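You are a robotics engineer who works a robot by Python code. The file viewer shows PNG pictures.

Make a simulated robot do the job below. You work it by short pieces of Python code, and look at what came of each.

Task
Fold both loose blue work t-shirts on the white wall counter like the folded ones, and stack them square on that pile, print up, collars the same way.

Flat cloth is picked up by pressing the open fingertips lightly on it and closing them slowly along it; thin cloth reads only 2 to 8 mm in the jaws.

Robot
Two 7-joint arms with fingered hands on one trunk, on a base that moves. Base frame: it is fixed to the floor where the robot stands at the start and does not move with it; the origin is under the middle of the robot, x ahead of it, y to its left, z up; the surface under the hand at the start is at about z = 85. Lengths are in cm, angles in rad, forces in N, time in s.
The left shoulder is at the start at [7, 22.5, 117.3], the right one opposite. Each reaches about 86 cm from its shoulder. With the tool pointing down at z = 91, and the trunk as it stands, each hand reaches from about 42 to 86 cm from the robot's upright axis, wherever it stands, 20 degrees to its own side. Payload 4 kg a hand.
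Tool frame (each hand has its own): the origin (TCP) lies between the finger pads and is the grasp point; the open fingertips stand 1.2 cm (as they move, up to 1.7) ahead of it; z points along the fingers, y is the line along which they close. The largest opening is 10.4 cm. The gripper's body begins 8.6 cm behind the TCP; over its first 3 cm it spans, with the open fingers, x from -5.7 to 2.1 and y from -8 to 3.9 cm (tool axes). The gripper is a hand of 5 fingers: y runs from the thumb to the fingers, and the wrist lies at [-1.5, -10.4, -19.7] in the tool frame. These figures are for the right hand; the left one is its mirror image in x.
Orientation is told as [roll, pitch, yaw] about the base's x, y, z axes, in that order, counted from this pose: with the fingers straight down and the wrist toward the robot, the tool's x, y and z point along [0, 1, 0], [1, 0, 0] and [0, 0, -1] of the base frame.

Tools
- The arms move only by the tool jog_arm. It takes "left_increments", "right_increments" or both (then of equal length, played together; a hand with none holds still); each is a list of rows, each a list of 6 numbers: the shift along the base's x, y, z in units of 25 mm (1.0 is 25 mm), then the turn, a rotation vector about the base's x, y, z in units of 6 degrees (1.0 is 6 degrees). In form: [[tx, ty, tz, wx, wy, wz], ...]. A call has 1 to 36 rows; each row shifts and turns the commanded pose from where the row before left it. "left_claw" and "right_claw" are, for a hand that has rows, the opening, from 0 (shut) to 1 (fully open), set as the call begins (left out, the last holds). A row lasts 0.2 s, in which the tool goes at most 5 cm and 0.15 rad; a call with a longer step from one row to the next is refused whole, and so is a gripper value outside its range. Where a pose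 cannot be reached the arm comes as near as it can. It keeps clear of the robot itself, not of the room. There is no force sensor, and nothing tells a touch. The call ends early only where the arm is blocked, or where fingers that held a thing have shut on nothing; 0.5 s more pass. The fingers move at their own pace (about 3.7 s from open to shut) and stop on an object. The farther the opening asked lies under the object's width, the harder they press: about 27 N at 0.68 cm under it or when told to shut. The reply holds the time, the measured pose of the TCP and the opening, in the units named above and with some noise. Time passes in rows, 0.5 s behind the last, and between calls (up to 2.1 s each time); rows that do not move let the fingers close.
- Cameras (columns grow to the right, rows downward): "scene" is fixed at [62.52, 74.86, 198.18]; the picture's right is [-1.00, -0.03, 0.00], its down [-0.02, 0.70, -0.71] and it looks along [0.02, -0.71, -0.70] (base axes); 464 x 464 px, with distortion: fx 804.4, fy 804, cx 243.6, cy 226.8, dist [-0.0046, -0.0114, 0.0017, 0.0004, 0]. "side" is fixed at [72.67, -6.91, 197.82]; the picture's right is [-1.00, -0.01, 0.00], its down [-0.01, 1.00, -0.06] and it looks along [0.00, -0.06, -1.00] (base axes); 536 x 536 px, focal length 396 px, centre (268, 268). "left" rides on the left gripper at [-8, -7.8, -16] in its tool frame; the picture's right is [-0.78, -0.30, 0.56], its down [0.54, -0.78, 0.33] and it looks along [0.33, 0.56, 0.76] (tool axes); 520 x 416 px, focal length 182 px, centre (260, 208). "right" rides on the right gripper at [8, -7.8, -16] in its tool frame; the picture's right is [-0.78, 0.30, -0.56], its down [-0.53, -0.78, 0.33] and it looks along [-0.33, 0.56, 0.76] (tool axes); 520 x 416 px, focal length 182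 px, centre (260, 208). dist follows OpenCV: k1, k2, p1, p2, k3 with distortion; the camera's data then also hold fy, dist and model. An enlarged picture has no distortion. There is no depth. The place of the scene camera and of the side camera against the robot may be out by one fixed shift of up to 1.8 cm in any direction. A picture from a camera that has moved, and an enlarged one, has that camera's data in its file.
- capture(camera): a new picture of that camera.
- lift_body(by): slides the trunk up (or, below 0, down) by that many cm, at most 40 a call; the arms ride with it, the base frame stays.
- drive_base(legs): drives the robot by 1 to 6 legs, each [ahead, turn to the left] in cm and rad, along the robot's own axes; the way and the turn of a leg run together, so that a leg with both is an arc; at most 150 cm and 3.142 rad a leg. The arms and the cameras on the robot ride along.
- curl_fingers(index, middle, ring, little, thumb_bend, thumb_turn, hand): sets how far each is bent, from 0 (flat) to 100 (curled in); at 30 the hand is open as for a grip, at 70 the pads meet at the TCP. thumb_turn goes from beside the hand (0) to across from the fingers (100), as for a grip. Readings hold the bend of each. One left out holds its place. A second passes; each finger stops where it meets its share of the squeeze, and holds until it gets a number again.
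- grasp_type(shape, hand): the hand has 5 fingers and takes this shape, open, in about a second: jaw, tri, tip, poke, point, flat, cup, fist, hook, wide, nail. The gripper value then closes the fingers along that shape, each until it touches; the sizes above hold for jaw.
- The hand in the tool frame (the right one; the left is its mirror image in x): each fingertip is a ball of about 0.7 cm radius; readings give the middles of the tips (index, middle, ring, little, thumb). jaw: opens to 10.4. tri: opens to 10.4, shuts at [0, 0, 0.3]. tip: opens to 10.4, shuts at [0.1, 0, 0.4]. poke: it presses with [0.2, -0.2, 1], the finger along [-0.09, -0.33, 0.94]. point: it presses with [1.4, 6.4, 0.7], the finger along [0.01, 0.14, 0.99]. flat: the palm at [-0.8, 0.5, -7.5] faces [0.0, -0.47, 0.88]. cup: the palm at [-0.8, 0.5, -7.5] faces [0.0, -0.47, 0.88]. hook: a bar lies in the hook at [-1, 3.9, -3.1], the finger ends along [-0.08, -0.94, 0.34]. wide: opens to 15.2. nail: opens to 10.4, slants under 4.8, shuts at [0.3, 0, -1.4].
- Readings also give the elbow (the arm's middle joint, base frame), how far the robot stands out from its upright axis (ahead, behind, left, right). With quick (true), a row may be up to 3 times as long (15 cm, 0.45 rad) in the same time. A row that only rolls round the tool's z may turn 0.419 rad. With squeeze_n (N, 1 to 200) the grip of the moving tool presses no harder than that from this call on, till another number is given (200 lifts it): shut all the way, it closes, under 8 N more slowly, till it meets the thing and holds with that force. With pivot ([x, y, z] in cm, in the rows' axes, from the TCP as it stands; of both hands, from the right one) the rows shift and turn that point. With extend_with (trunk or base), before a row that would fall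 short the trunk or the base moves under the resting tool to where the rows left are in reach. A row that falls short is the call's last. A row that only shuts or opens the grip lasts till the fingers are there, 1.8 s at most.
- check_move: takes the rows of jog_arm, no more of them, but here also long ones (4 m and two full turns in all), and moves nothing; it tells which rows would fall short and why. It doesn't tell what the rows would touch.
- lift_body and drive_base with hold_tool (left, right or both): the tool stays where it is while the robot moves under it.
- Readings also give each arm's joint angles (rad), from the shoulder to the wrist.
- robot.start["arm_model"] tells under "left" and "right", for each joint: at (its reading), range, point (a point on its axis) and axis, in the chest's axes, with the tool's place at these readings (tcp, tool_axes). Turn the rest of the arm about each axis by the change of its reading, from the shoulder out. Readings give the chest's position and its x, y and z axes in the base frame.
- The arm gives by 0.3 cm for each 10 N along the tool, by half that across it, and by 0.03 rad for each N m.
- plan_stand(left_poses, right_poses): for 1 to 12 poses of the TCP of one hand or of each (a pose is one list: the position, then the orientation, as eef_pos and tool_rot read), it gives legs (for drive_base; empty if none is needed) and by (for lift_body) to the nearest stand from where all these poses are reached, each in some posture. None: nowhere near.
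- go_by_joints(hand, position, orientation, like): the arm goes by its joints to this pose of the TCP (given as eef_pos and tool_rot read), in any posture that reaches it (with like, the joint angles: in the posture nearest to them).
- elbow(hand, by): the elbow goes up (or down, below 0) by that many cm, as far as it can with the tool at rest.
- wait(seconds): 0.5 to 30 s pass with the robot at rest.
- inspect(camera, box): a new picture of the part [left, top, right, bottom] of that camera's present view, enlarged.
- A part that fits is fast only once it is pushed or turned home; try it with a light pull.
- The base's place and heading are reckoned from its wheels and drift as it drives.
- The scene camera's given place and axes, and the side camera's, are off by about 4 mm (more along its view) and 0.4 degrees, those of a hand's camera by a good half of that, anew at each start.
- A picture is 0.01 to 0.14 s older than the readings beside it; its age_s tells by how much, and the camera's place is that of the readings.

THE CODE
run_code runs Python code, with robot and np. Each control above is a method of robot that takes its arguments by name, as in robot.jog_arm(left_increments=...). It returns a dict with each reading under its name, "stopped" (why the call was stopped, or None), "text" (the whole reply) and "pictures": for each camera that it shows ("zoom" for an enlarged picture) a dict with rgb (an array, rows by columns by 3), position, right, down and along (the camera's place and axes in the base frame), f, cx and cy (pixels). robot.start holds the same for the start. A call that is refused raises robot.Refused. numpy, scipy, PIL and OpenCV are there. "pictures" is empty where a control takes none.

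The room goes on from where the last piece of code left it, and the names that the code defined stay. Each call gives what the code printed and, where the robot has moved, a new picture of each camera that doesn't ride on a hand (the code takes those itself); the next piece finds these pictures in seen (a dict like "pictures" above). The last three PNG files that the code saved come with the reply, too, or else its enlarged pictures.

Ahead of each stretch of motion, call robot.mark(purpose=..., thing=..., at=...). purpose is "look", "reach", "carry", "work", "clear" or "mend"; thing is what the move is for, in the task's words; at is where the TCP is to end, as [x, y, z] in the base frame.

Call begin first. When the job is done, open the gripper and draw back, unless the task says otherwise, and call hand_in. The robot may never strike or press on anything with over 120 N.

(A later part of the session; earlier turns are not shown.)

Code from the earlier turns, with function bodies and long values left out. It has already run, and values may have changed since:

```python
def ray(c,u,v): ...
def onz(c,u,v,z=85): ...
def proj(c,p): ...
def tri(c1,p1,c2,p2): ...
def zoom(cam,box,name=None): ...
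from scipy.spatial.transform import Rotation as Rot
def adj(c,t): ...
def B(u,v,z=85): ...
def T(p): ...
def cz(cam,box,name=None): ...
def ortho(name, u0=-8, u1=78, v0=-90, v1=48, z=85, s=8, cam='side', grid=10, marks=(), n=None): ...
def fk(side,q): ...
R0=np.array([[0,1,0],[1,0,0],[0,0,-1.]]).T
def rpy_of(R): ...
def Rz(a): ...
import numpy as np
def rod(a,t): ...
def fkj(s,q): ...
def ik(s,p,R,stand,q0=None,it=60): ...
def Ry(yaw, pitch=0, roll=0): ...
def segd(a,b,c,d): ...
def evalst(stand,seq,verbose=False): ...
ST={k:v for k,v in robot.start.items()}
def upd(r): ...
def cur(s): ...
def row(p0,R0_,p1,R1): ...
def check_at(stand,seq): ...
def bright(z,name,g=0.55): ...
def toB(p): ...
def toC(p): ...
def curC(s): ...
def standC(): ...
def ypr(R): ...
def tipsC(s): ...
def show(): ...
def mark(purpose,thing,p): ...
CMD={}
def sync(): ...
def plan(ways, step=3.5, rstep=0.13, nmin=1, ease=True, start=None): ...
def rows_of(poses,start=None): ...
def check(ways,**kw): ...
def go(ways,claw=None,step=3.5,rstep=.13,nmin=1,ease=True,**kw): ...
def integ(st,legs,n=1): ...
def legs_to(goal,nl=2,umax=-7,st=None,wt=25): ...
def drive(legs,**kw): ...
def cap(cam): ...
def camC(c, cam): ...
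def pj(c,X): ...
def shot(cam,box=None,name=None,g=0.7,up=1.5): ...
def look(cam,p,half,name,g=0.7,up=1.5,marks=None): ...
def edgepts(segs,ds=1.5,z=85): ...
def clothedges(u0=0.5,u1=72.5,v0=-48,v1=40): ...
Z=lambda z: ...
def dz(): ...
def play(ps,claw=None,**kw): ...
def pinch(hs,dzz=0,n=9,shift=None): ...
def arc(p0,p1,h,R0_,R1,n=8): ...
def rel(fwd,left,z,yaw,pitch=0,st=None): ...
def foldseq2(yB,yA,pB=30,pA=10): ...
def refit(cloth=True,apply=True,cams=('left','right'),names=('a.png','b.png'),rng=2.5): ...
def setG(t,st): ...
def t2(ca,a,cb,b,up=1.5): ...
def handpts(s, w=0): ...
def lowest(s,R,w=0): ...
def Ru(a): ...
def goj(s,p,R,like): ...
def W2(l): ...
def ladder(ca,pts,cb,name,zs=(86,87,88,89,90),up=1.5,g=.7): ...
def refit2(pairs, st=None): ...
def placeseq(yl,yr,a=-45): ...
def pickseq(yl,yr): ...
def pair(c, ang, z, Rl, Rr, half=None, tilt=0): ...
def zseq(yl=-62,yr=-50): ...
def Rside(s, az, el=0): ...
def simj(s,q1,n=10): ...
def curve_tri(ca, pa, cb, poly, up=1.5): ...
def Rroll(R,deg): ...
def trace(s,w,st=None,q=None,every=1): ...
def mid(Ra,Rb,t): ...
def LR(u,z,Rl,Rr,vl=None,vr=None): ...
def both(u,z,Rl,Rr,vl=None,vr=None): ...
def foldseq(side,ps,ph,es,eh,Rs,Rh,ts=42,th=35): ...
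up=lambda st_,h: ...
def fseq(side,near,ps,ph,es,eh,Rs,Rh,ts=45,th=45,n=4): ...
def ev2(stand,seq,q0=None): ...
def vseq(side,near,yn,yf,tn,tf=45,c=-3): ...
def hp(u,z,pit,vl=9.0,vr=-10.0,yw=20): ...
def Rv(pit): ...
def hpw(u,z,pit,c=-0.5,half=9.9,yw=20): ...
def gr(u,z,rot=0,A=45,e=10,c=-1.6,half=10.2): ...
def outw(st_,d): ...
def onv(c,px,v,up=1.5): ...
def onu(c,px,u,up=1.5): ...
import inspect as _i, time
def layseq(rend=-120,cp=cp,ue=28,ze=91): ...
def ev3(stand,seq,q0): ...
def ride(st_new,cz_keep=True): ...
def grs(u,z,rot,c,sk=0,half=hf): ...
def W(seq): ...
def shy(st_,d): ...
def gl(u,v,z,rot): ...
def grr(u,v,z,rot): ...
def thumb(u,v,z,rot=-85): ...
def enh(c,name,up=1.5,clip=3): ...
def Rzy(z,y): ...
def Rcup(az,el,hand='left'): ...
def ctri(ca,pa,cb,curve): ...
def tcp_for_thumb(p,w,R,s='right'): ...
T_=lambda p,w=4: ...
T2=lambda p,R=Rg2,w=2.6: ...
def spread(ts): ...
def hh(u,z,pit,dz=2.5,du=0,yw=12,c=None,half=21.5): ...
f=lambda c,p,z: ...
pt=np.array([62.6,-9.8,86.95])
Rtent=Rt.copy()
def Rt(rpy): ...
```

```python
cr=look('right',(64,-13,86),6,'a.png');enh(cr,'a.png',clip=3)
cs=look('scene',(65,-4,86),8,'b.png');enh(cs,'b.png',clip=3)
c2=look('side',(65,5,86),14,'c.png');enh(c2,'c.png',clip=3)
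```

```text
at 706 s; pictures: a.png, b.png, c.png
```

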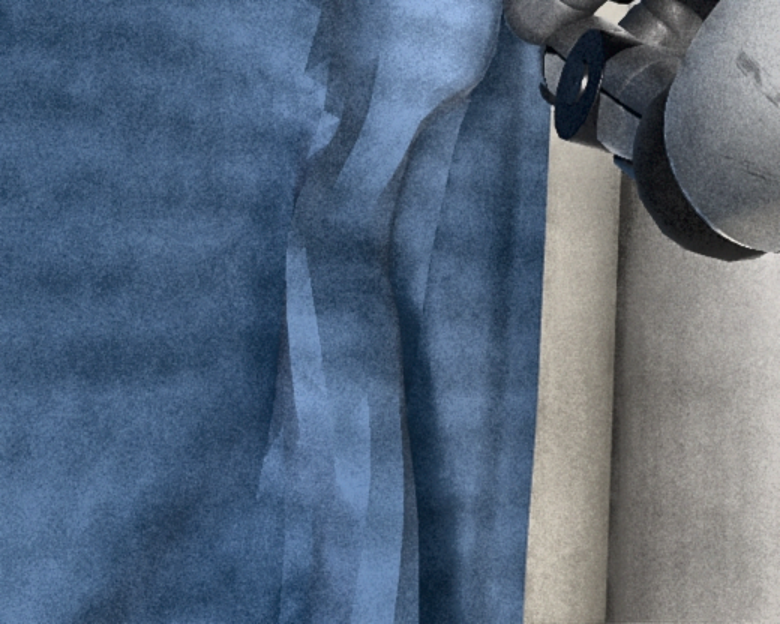

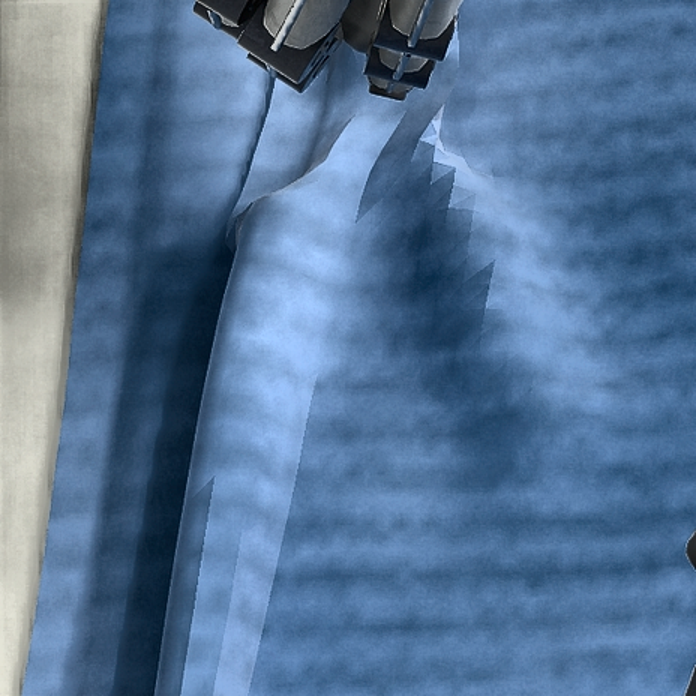

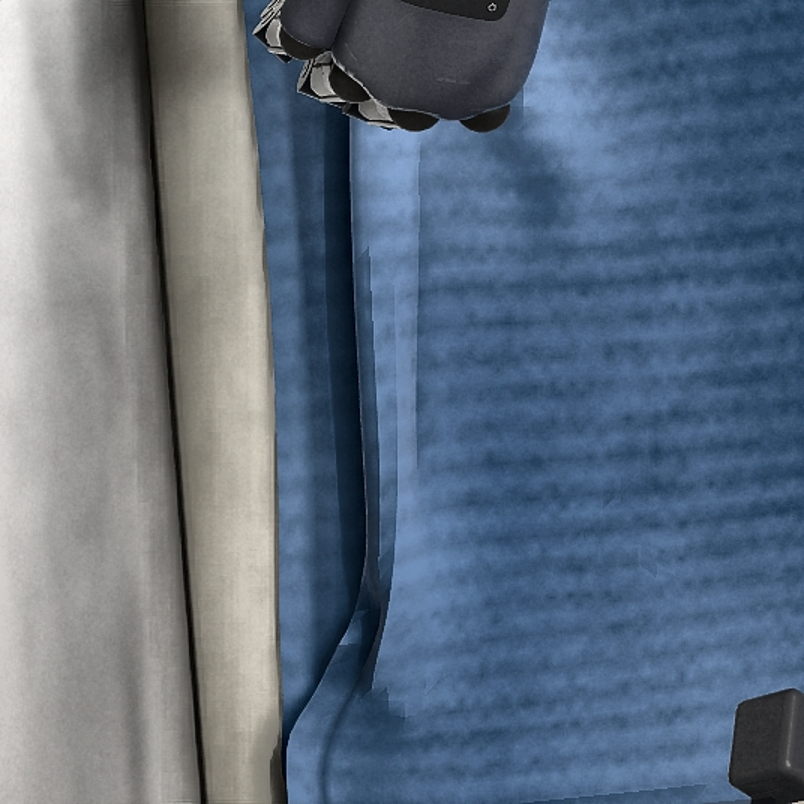

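```python
for p in[(460,105),(435,230),(425,310),(390,240),(410,150),(418,600)]:print(p,f(cr,p,85.5))
Rs=Ry(10,20);Rla=Ry(-10,20)
print(lowest('right',Rs,0),lowest('left',Rla,0))
wl=[((67.6,17.2,89),Rla),((67.8,17.0,86.05),Rla)]
wr=[((64.6,-10.5,89.5),Rs),((64.9,-10.8,86.35),Rs)]
sw=[((68.2,-13,86.35),Rs),((68.6,-19,86.4),Rs),((68.6,-25.5,86.5),Rs),((68,-28.5,89),Rs)]
print(check({'left':wl+[wl[-1]]*4,'right':wr+sw}))
```

```text
(460, 105) [65.92 -8.58 85.5 ]
(435, 230) [ 65.51 -11.28  85.5 ]
(425, 310) [ 65.45 -12.84  85.5 ]
(390, 240) [ 64.22 -11.61  85.5 ]
(410, 150) [64.5 -9.8 85.5]
(418, 600) [ 66.07 -17.89  85.5 ]
(np.float64(-1.24), 4) (np.float64(-1.24), 4)
every row is in reach
at 706 s; pictures: scene, side
```

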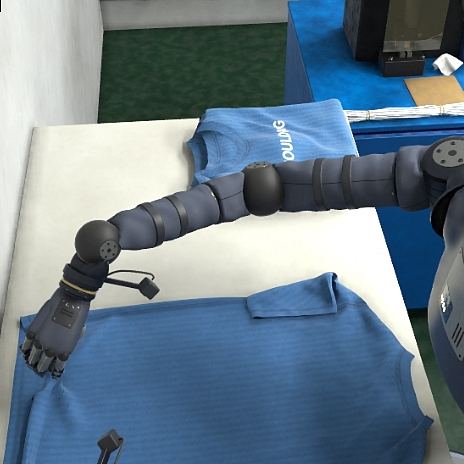

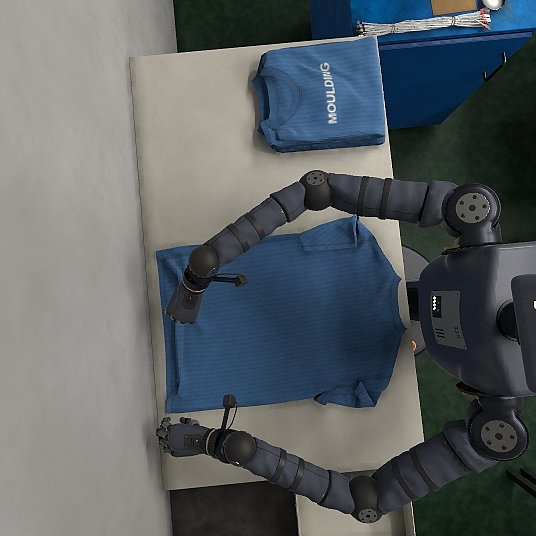

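```python
wl=[((67.6,18.2,89.5),Rla),((68,18,87.3),Rla),((68,18,86.15),Rla)]
wr=[((64.4,-11,90),Rs),((64.6,-11.3,87.6),Rs),((64.6,-11.3,86.3),Rs)]
mark('work','smooth the hem of t-shirt 2',(68.4,-25,86.5))
go({'left':wl,'right':wr},claw={'left':0},step=1.4,rstep=.14)
go({'right':[((68.1,-13,86.3),Rs)]},step=.9)
show()
cs=look('scene',(65,-8,86),15,'a.png');cr=look('right',(66,-4,86),10,'b.png');raw=ortho('c.png',40,74,-36,32,z=85.3,s=11,grid=5)
```

```text
t 711.4 stopped None stand [-11.52  -2.12   0.41 114.96]
  left [67.89 18.01 86.3 ] [-9.84 20.23 -0.17] w 0.0 q [1.15, 0.468, -1.168, 0.988, 0.728, -0.59, 0.511]
  right [ 67.93 -13.02  86.33] [10.33 19.88 -0.17] w 0.0 q [1.1, 0.293, -1.031, 0.967, 0.504, -0.703, 0.579]
at 712 s; pictures: scene, side, a.png, b.png, c.png
```

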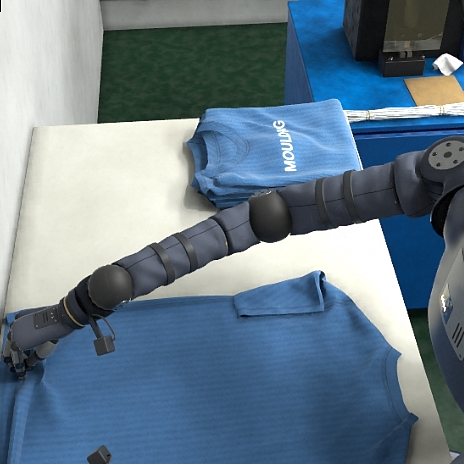

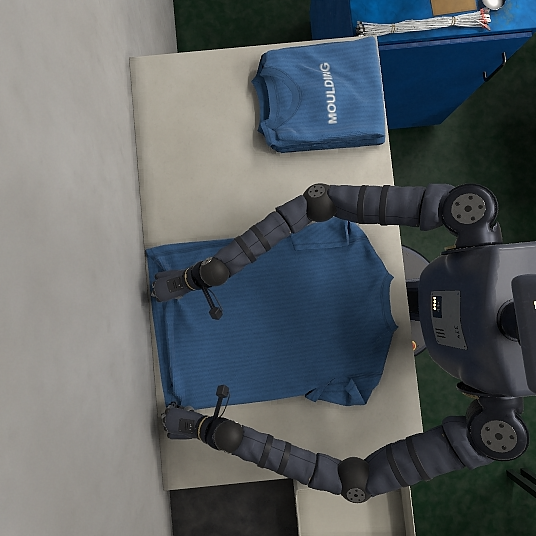

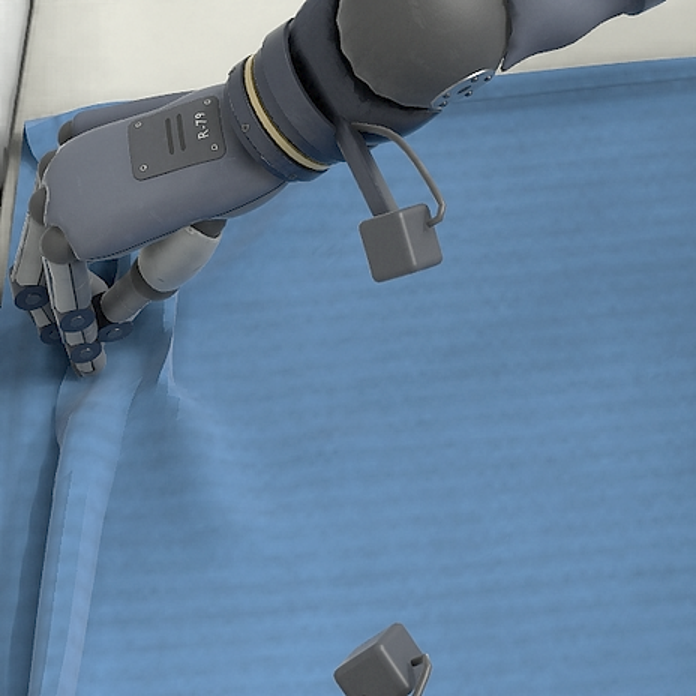

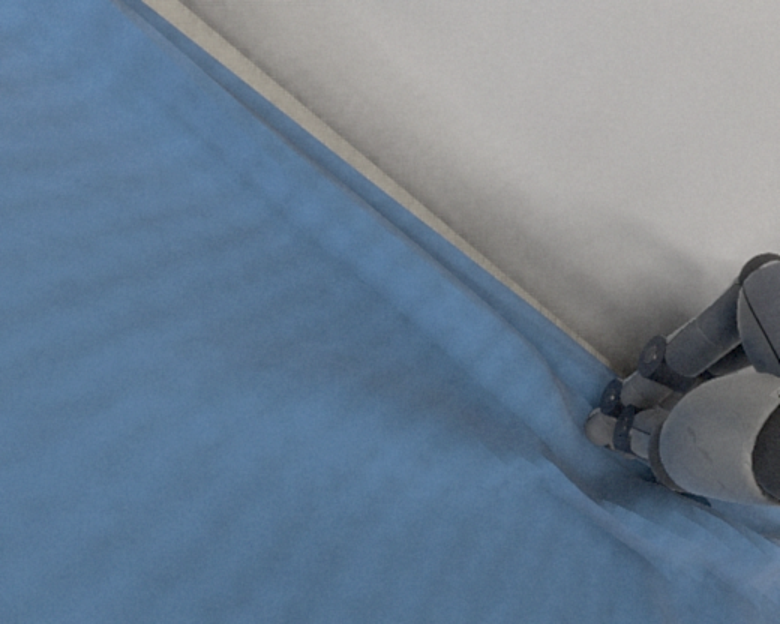

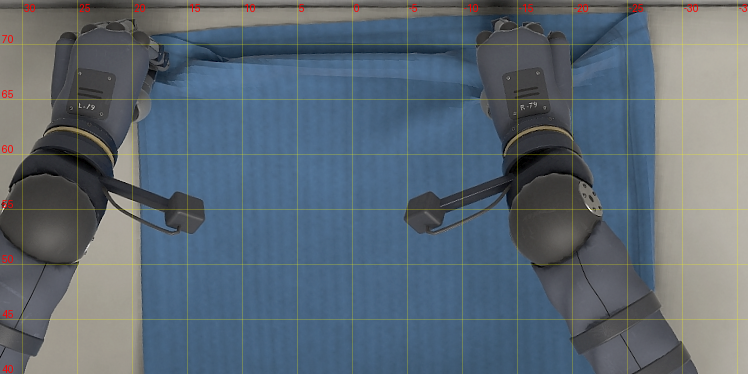

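```python
raw=ortho('a.png',-5,74,-36,32,z=85.3,s=11,grid=5)
cl=look('left',(68,10,86),9,'b.png');enh(cl,'b.png',clip=2.5)
```

```text
at 715 s; pictures: a.png, b.png
```

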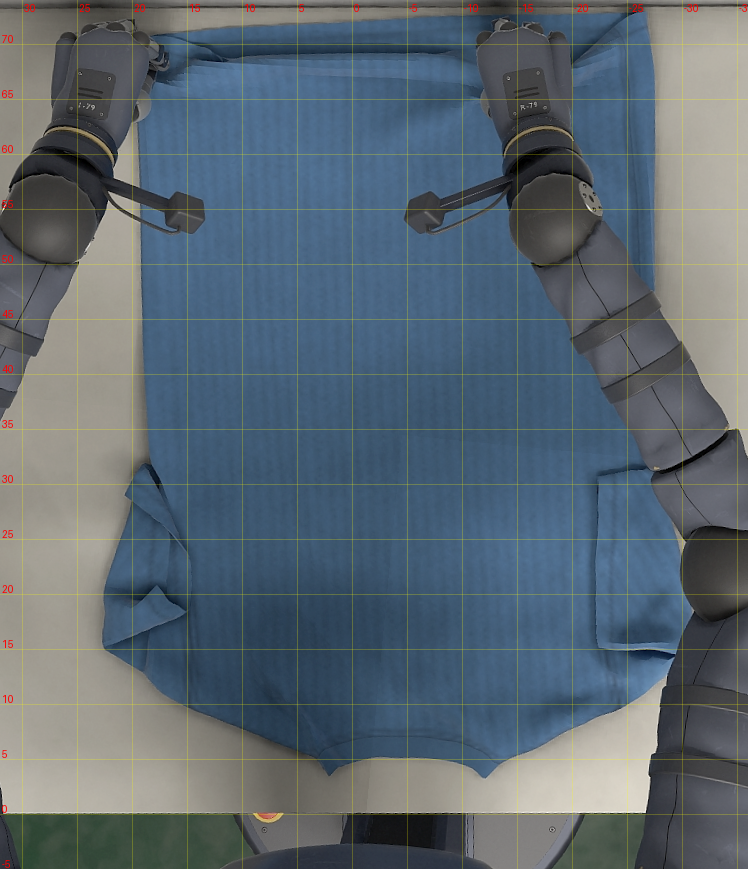

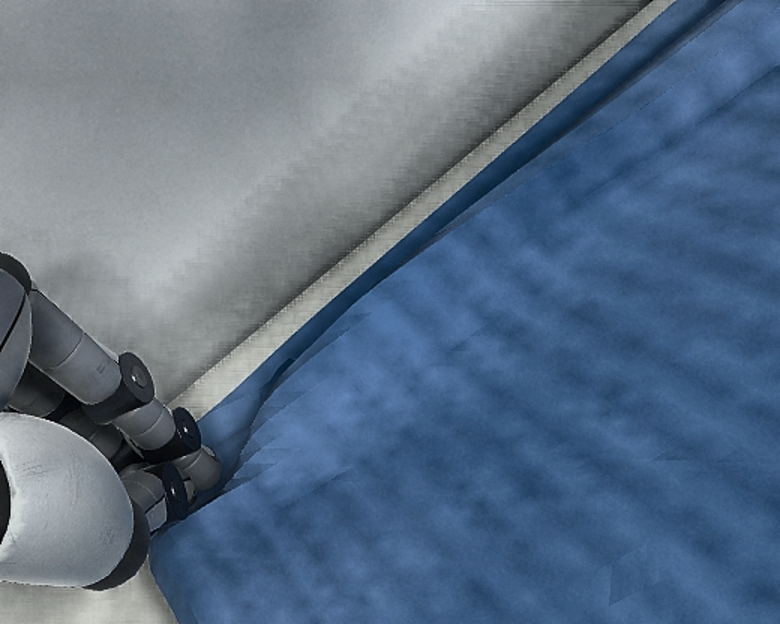

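```python
for u0,vl,Rl_ in[(20,6,Ru(-25)@Ry(-75)),(22,0,Ru(-20)@Ry(-70)),(24,-4,Ru(-15)@Ry(-60)),(20,-4,Ru(-20)@Ry(-75)),(17,-4,Ru(-25)@Ry(-80))]:
    wl=[((67,18,91),Rla),((45,10,97),mid(Rla,Rl_,.55)),((u0+2,vl,90),Rl_),((u0,vl,86.3),Rl_),((u0-5,vl+.7,86.3),Rl_)]
    print(u0,vl,lowest('left',Rl_,0),check({'left':wl})[:200])
    q=np.array(ST['left_joint angles'])
    for p,R in plan({'left':wl})['left']:e,q,pts,tcp=ik('left',p,R,standC(),q)
    print('   ',round(e,2),q,np.round(pts[5],1))
```

```text
20 6 (np.float64(-1.28), 4) every row is in reach
    0.79 [ 0.67  1.32 -1.34  2.45  1.61 -0.34 -0.63] [ 26.4  26.8 -15.9]
22 0 (np.float64(-1.22), 4) every row is in reach
    0.99 [ 0.76  1.01 -1.35  2.45  0.91 -0.6   0.21] [ 27.8  19.2 -14.2]
24 -4 (np.float64(-1.16), 4) every row is in reach
    0.38 [ 0.83  0.76 -1.37  2.45  0.61 -0.95  0.66] [ 27.2  13.1 -12.3]
20 -4 (np.float64(-1.23), 4) every row is in reach
    1.02 [ 0.77  0.85 -1.39  2.45  0.79 -0.69  0.27] [ 26.7  15.2 -14.3]
17 -4 (np.float64(-1.28), 4) left hand would fall short: row 22 (row 22: joint 4 at its end (1 is at the shoulder); short by 0.7 cm and 0.0 rad; the last pose is in reach with the trunk moved by 5.0 cm; with extend_with the robot
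    1.7 [ 0.71  0.91 -1.43  2.45  0.87 -0.51  0.06] [ 25.3  16.6 -16.6]
at 718 s; pictures: scene, side
```

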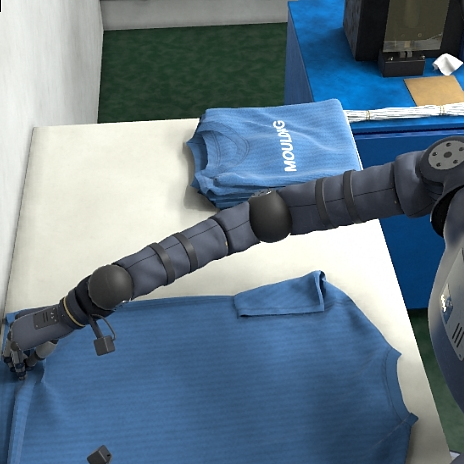

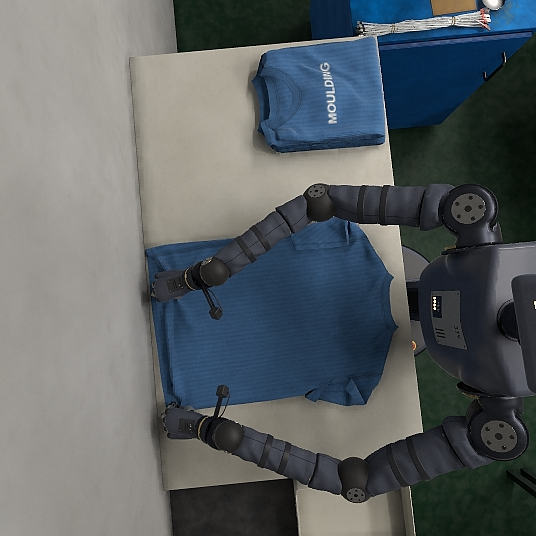

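```python
Rd=Ru(-20)@Ry(-72);Ra_=Ry(38,12)
wl=[((67.3,18,90),Rla),((45,10,96),mid(Rla,Rd,.55)),((23.5,-3,89.5),Rd),((22,-4,86.3),Rd)]
wr=[((67.4,-13,89.5),Rs),((65.5,-17,92),mid(Rs,Ra_,.5)),((63.5,-21,93),Ra_),((63.3,-21.3,93),Ra_)]
mark('mend','t-shirt 2, back from the wall',(17,-3.5,86.3))
go({'left':wl,'right':wr},step=3,rstep=.14)
go({'left':[((17,-3.4,86.3),Rd)]},step=1)
show();raw=ortho('a.png',-5,74,-36,32,z=85.3,s=11,grid=5)
cr=look('right',(64,-20,86),8,'b.png');enh(cr,'b.png',clip=2.5)
cs=look('scene',(64,-19,86),8,'c.png');enh(cs,'c.png',clip=2.5)
```

```text
t 724.2 stopped None stand [-11.52  -2.12   0.41 114.94]
  left [16.93 -3.37 86.41] [-71.15  19.02  -6.19] w 0.0 q [0.749, 0.826, -1.34, 2.461, 0.717, -0.759, 0.363]
  right [ 63.23 -21.38  92.91] [37.94 12.09 -0.29] w 0.0 q [1.206, 0.539, -0.946, 1.009, 1.377, -0.937, -0.41]
at 724 s; pictures: scene, side, a.png, b.png, c.png
```

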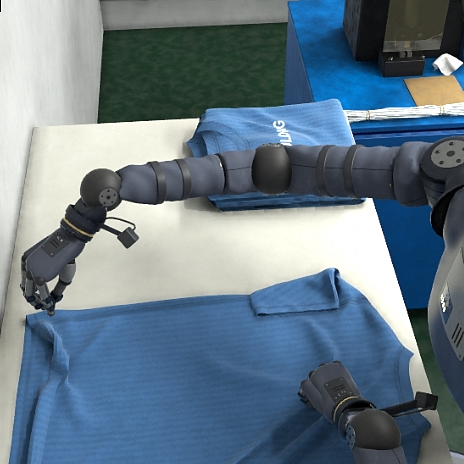

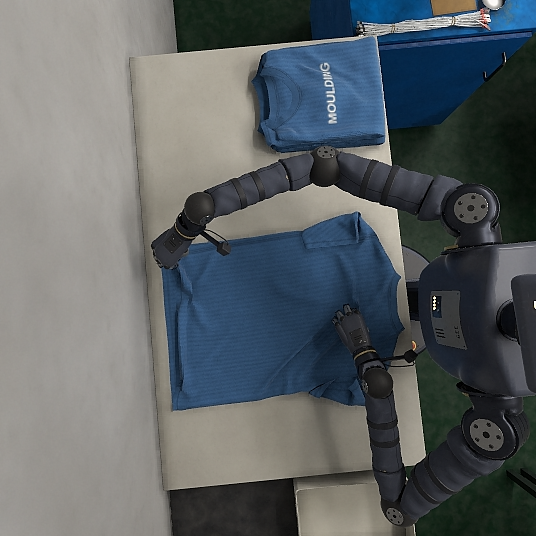

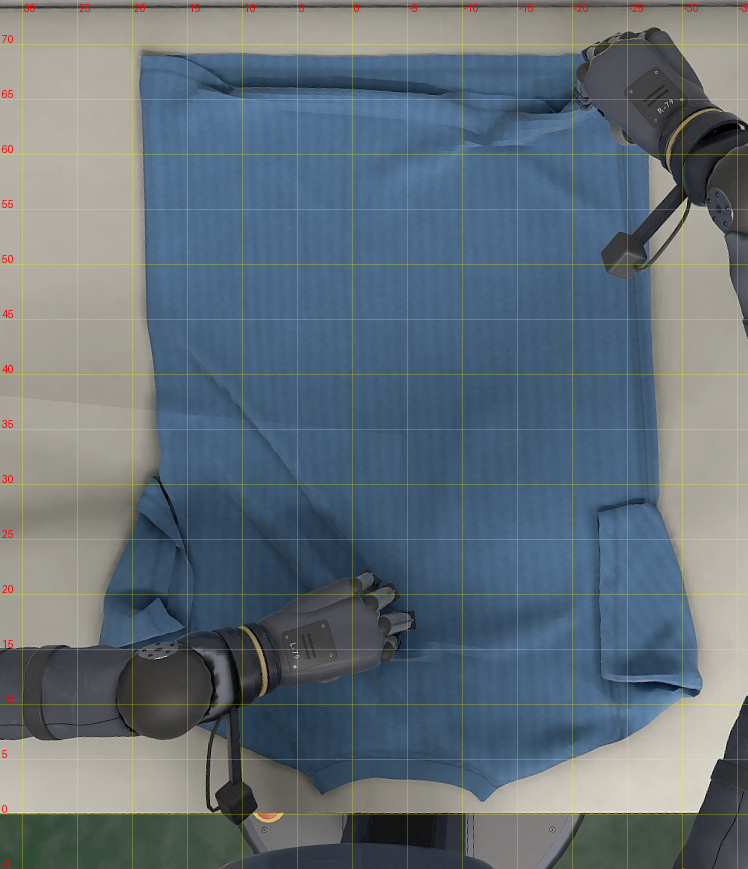

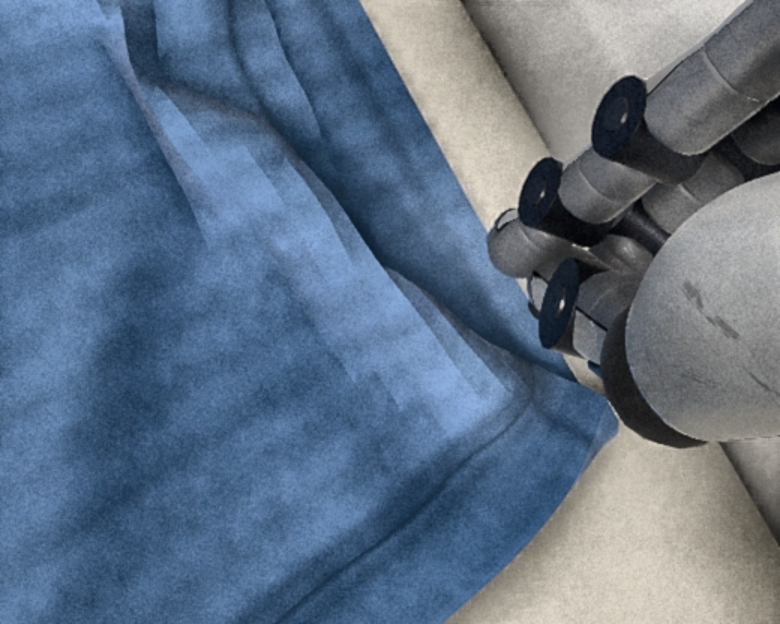

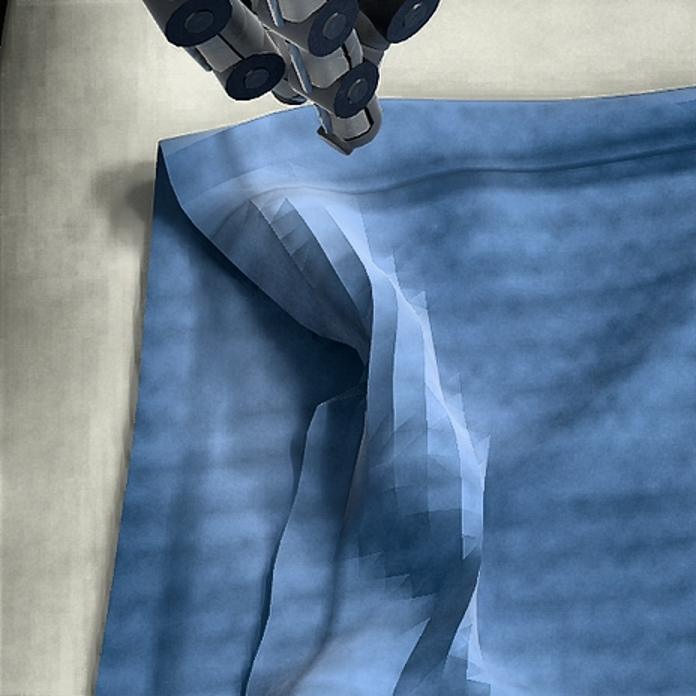

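```python
edgeR=[(600,392),(560,372),(520,358),(480,340),(430,298),(385,268)]
for q in[(175,200),(215,245),(280,310),(345,350)]:print(q,curve_tri(cs,q,cr,edgeR))
print('corner',t2(cs,(161,142),cr,(612,400)),'seam top',t2(cs,(255,190),cr,(528,400)))
print('flap corner',t2(cs,(317,404),cr,(320,135)),f(cs,(317,404),85.6))
```

```text
(175, 200) (array([ 68.6, -24.1,  85.7]), np.float64(0.2))
(215, 245) (array([ 67.6, -22.9,  85.4]), np.float64(0.2))
(280, 310) (array([ 65.9, -20.7,  85.6]), np.float64(0.2))
(345, 350) (array([ 64.1, -18.8,  86.3]), np.float64(4.4))
corner (array([ 68.8, -25.1,  86.5]), np.float64(0.3)) seam top (array([ 66.5, -23.8,  86.1]), np.float64(0.31))
flap corner (array([ 63.7, -15.6,  88. ]), np.float64(1.04)) [ 64.76 -17.81  85.6 ]
at 724 s; pictures: none, as the robot has not moved
```

```python
Rp=Ry(37,4);pa=np.array([65.8,-22.1,86.7])
wl=[((18,-3,90),Rd),((45,10,96),mid(Rla,Rd,.55)),((66,17.5,90),Rla),((66.8,17.2,87.6),Rla),((66.8,17.2,86.15),Rla)]
wr=[((63.3,-21.4,93),Ra_),((64.3,-21.7,92),Ra_),((65.6,-22,89.5),Rp),(pa+Z(1.3),Rp),(pa,Rp)]
r=check({'left':wl,'right':wr});print(r)
if 'every' in r:
    mark('work','smooth the hem of t-shirt 2',(68,-24,87.4))
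    go({'left':wl,'right':wr},claw={'right':3.2},step=3,rstep=.14)
    show();print(tipsC('right'))
    cr=look('right',(66,-21,86),6,'b.png');cs=look('scene',(66,-21,86),7,'c.png');raw=ortho('a.png',-5,74,-36,32,z=85.3,s=11,grid=5)
```

```text
every row is in reach
t 729.2 stopped None stand [-11.52  -2.13   0.41 114.96]
  left [66.72 17.19 86.27] [-9.96 20.23  0.  ] w 0.0 q [1.112, 0.483, -1.127, 1.072, 0.651, -0.637, 0.562]
  right [ 65.71 -22.15  86.64] [36.97  4.3   0.  ] w 3.18 q [1.267, 0.323, -0.956, 0.543, 1.395, -0.96, -0.642]
[[ 67.33 -20.22  86.43]
 [ 68.25 -21.75  86.41]
 [ 69.37 -22.95  86.84]
 [ 70.12 -24.04  88.03]
 [ 63.81 -23.58  86.13]]
at 729 s; pictures: scene, side, b.png, c.png, a.png
```

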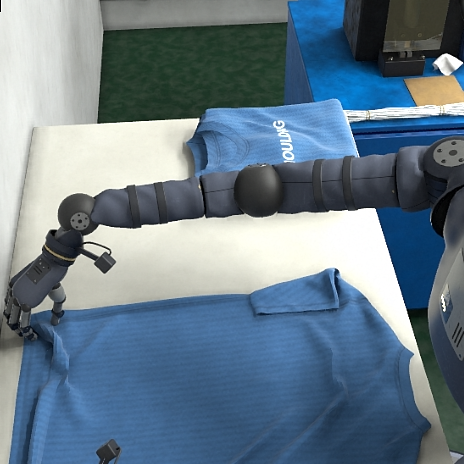

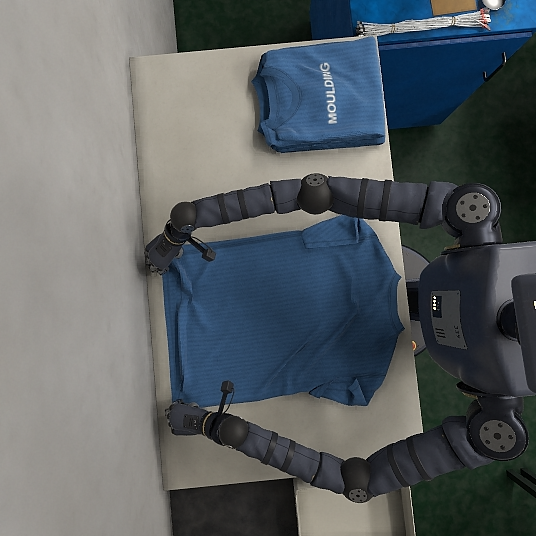

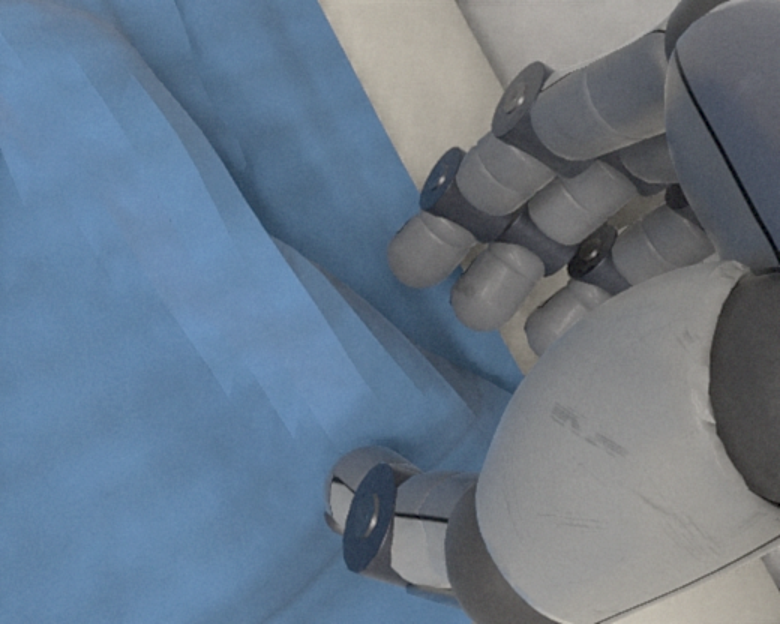

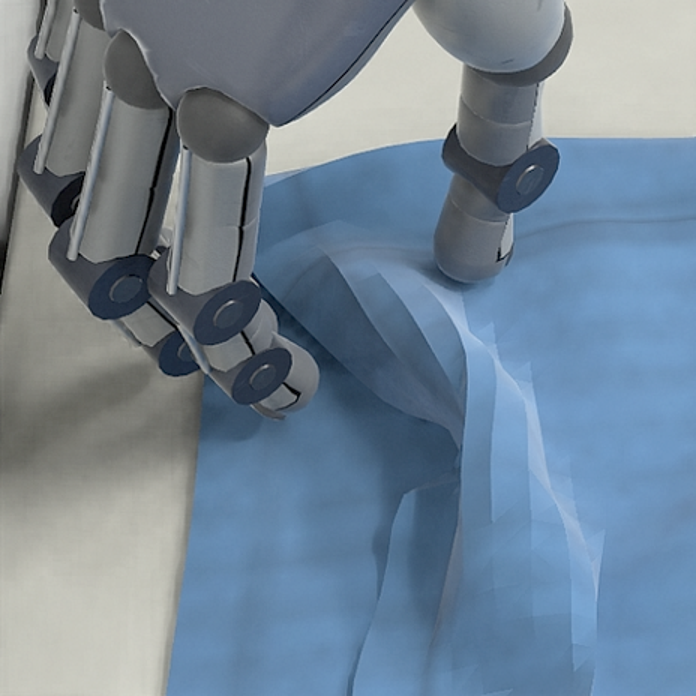

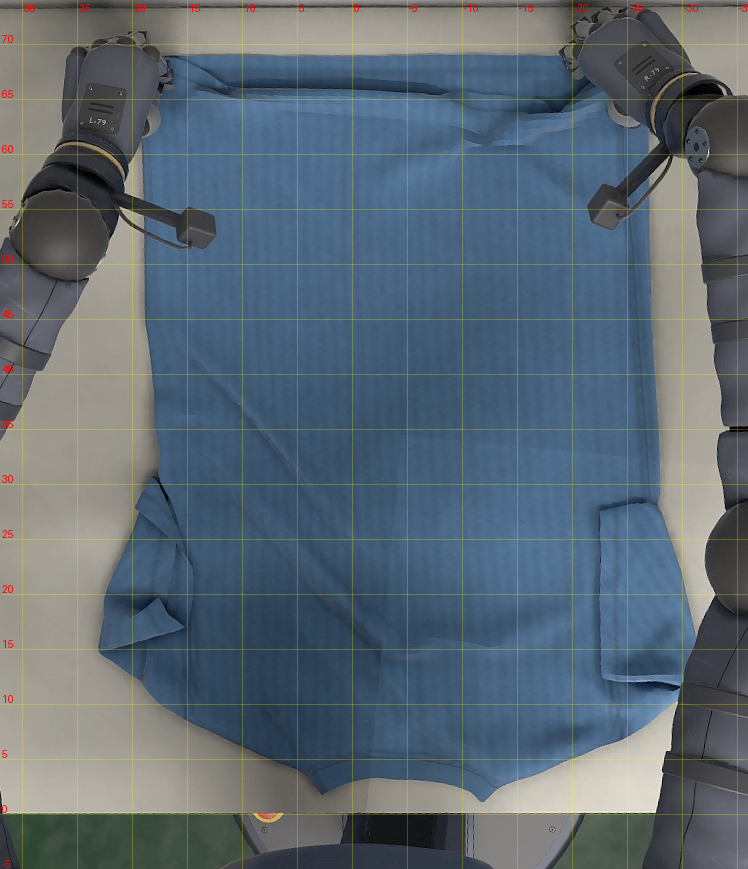

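```python
pinch(['right'],n=7)
cs0=look('scene',(66,-21,86),7,'a.png')
go({'right':[((66.4,-22.9,87.8),Ry(30,14)),((68.2,-24.6,87.9),Ry(18,26))]},step=.8,rstep=.09)
show()
cs=look('scene',(66,-12,86),14,'c.png');raw=ortho('b.png',40,74,-36,32,z=85.3,s=11,grid=5)
```

```text
t 734.8 stopped None stand [-11.52  -2.12   0.41 114.86]
  left [66.68 17.17 86.3 ] [-9.96 20.23  0.  ] w 0.0 q [1.114, 0.485, -1.126, 1.077, 0.651, -0.642, 0.564]
  right [ 68.07 -24.62  87.91] [18.12 26.3   0.11] w 0.0 q [1.054, 0.543, -0.956, 0.997, 1.035, -0.483, -0.002]
at 735 s; pictures: scene, side, a.png, c.png, b.png
```

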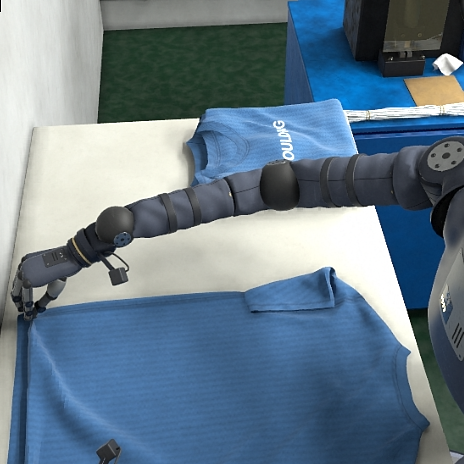

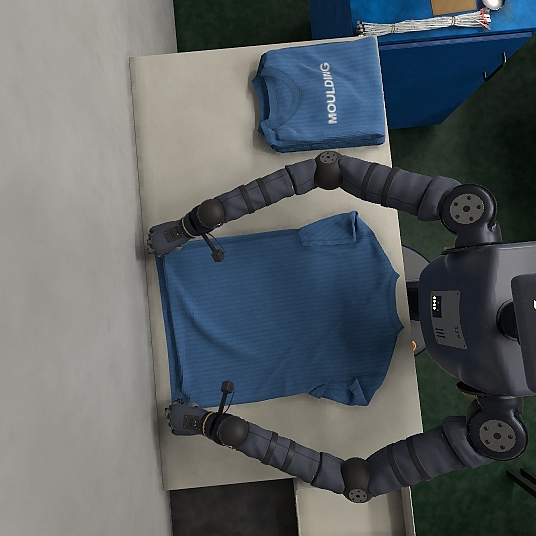

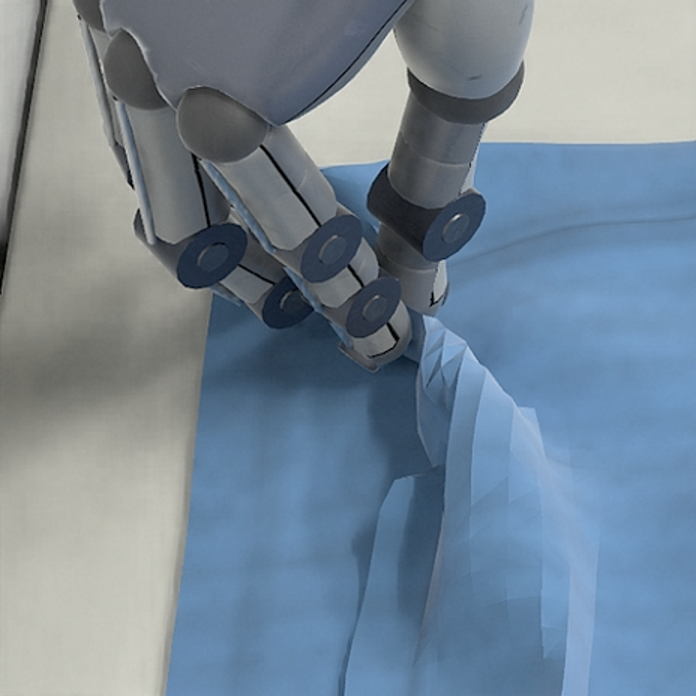

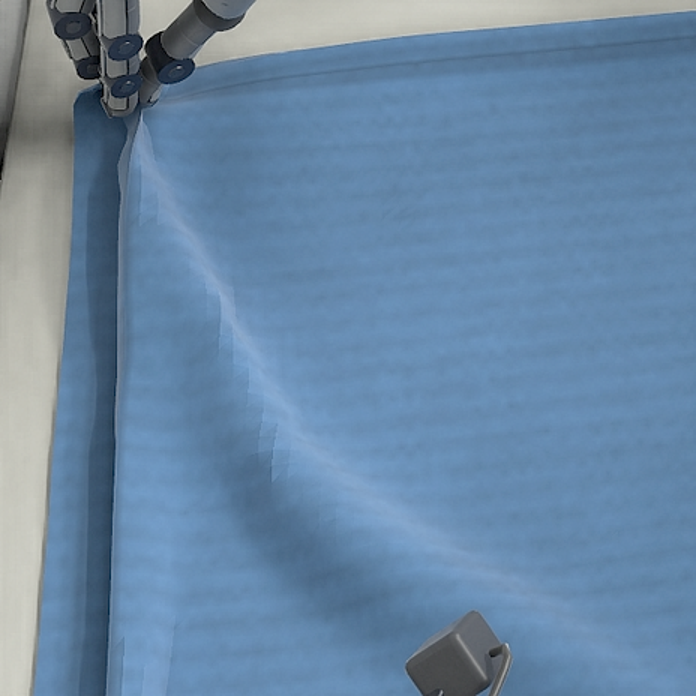

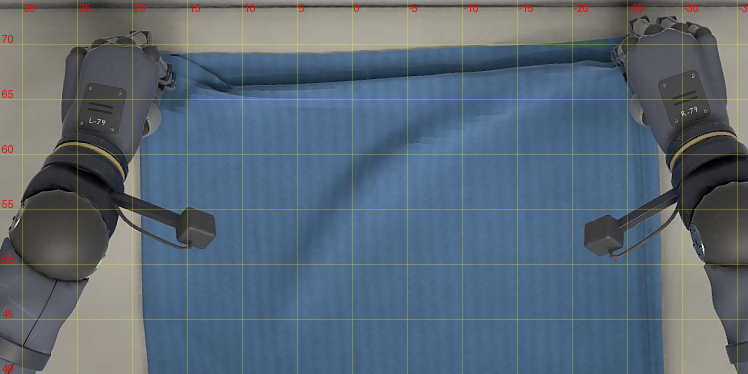

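```python
go({'right':[((68.0,-26.2,90.2),Ry(18,26))]},step=.8,rstep=.09)
show()
cs=look('scene',(66,-9,86),16,'c.png');raw=ortho('b.png',40,74,-36,32,z=85.3,s=11,grid=5)
cl=look('left',(67,5,86),9,'a.png');enh(cl,'a.png',clip=2.5)
```

```text
t 738.6 stopped None stand [-11.52  -2.12   0.41 114.86]
  left [66.67 17.17 86.3 ] [-9.96 20.23  0.  ] w 0.0 q [1.114, 0.485, -1.126, 1.077, 0.651, -0.642, 0.564]
  right [ 67.94 -26.22  90.22] [18.23 26.3   0.11] w 0.0 q [1.079, 0.583, -0.942, 1.025, 1.082, -0.525, -0.033]
at 740 s; pictures: scene, side, c.png, b.png, a.png
```

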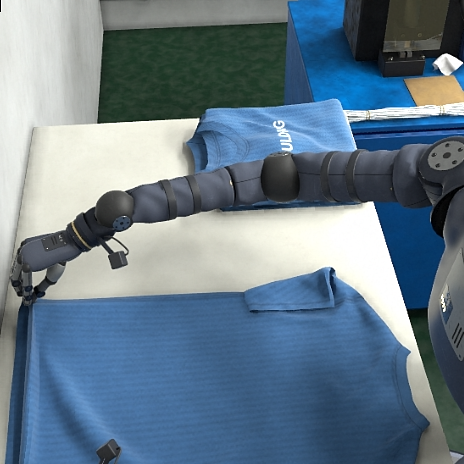

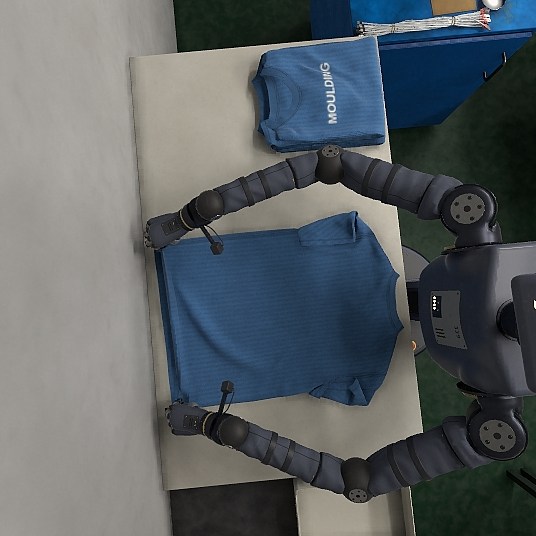

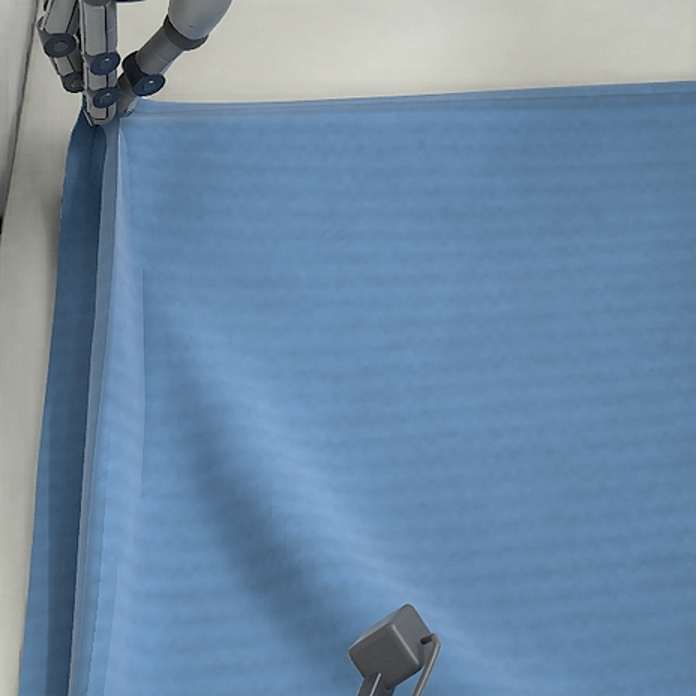

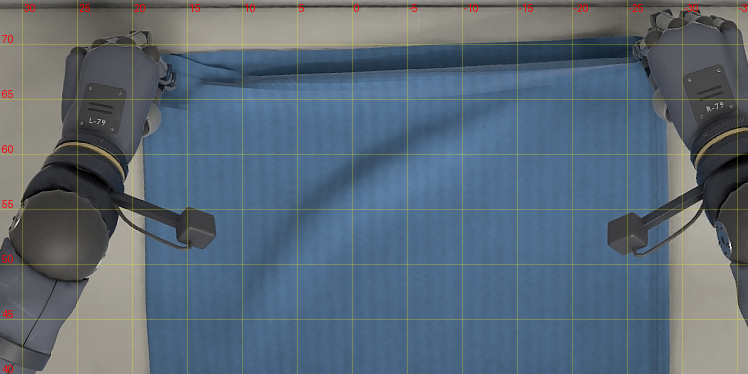

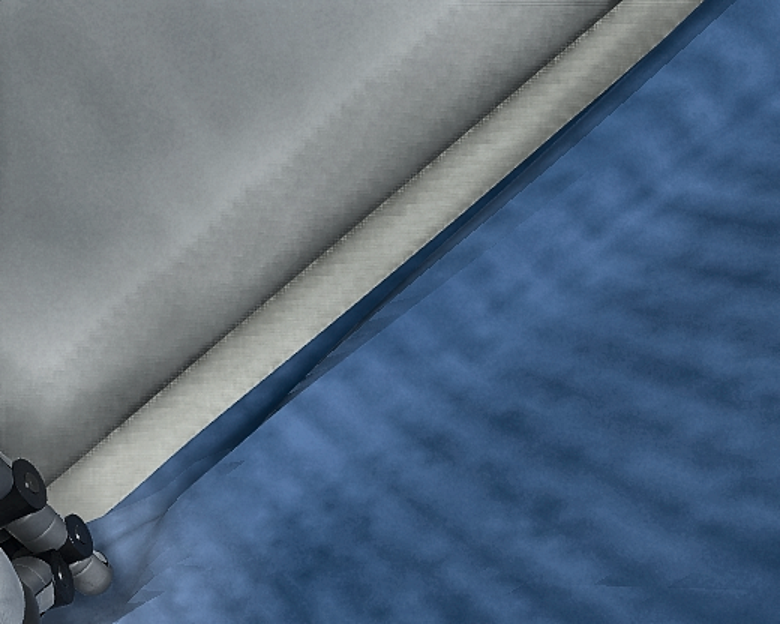

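```python
mark('clear','hem of t-shirt 2',(64,-25,95))
go({'right':[((67.6,-25.6,89.6),Ry(18,24))]},claw={'right':3.4},nmin=5)
go({'right':[((66.8,-25.6,92),Ry(18,24)),((62,-26,96),Ry(25,20))],'left':[((66.8,17.2,88.5),Rla),((63,13,95),Ry(-25,15))]},step=2)
show()
cs=look('scene',(64,-9,86),17,'c.png');raw=ortho('b.png',-5,74,-36,32,z=85.3,s=11,grid=5)
```

```text
t 743.3 stopped None stand [-11.52  -2.12   0.41 115.01]
  left [62.94 13.01 95.  ] [-24.85  14.9    0.  ] w 0.0 q [1.274, 0.545, -1.148, 1.229, 1.063, -0.834, 0.222]
  right [ 61.9  -26.02  96.01] [25.17 20.    0.23] w 3.46 q [1.119, 0.738, -0.916, 1.307, 1.185, -0.796, -0.031]
at 743 s; pictures: scene, side, c.png, b.png
```

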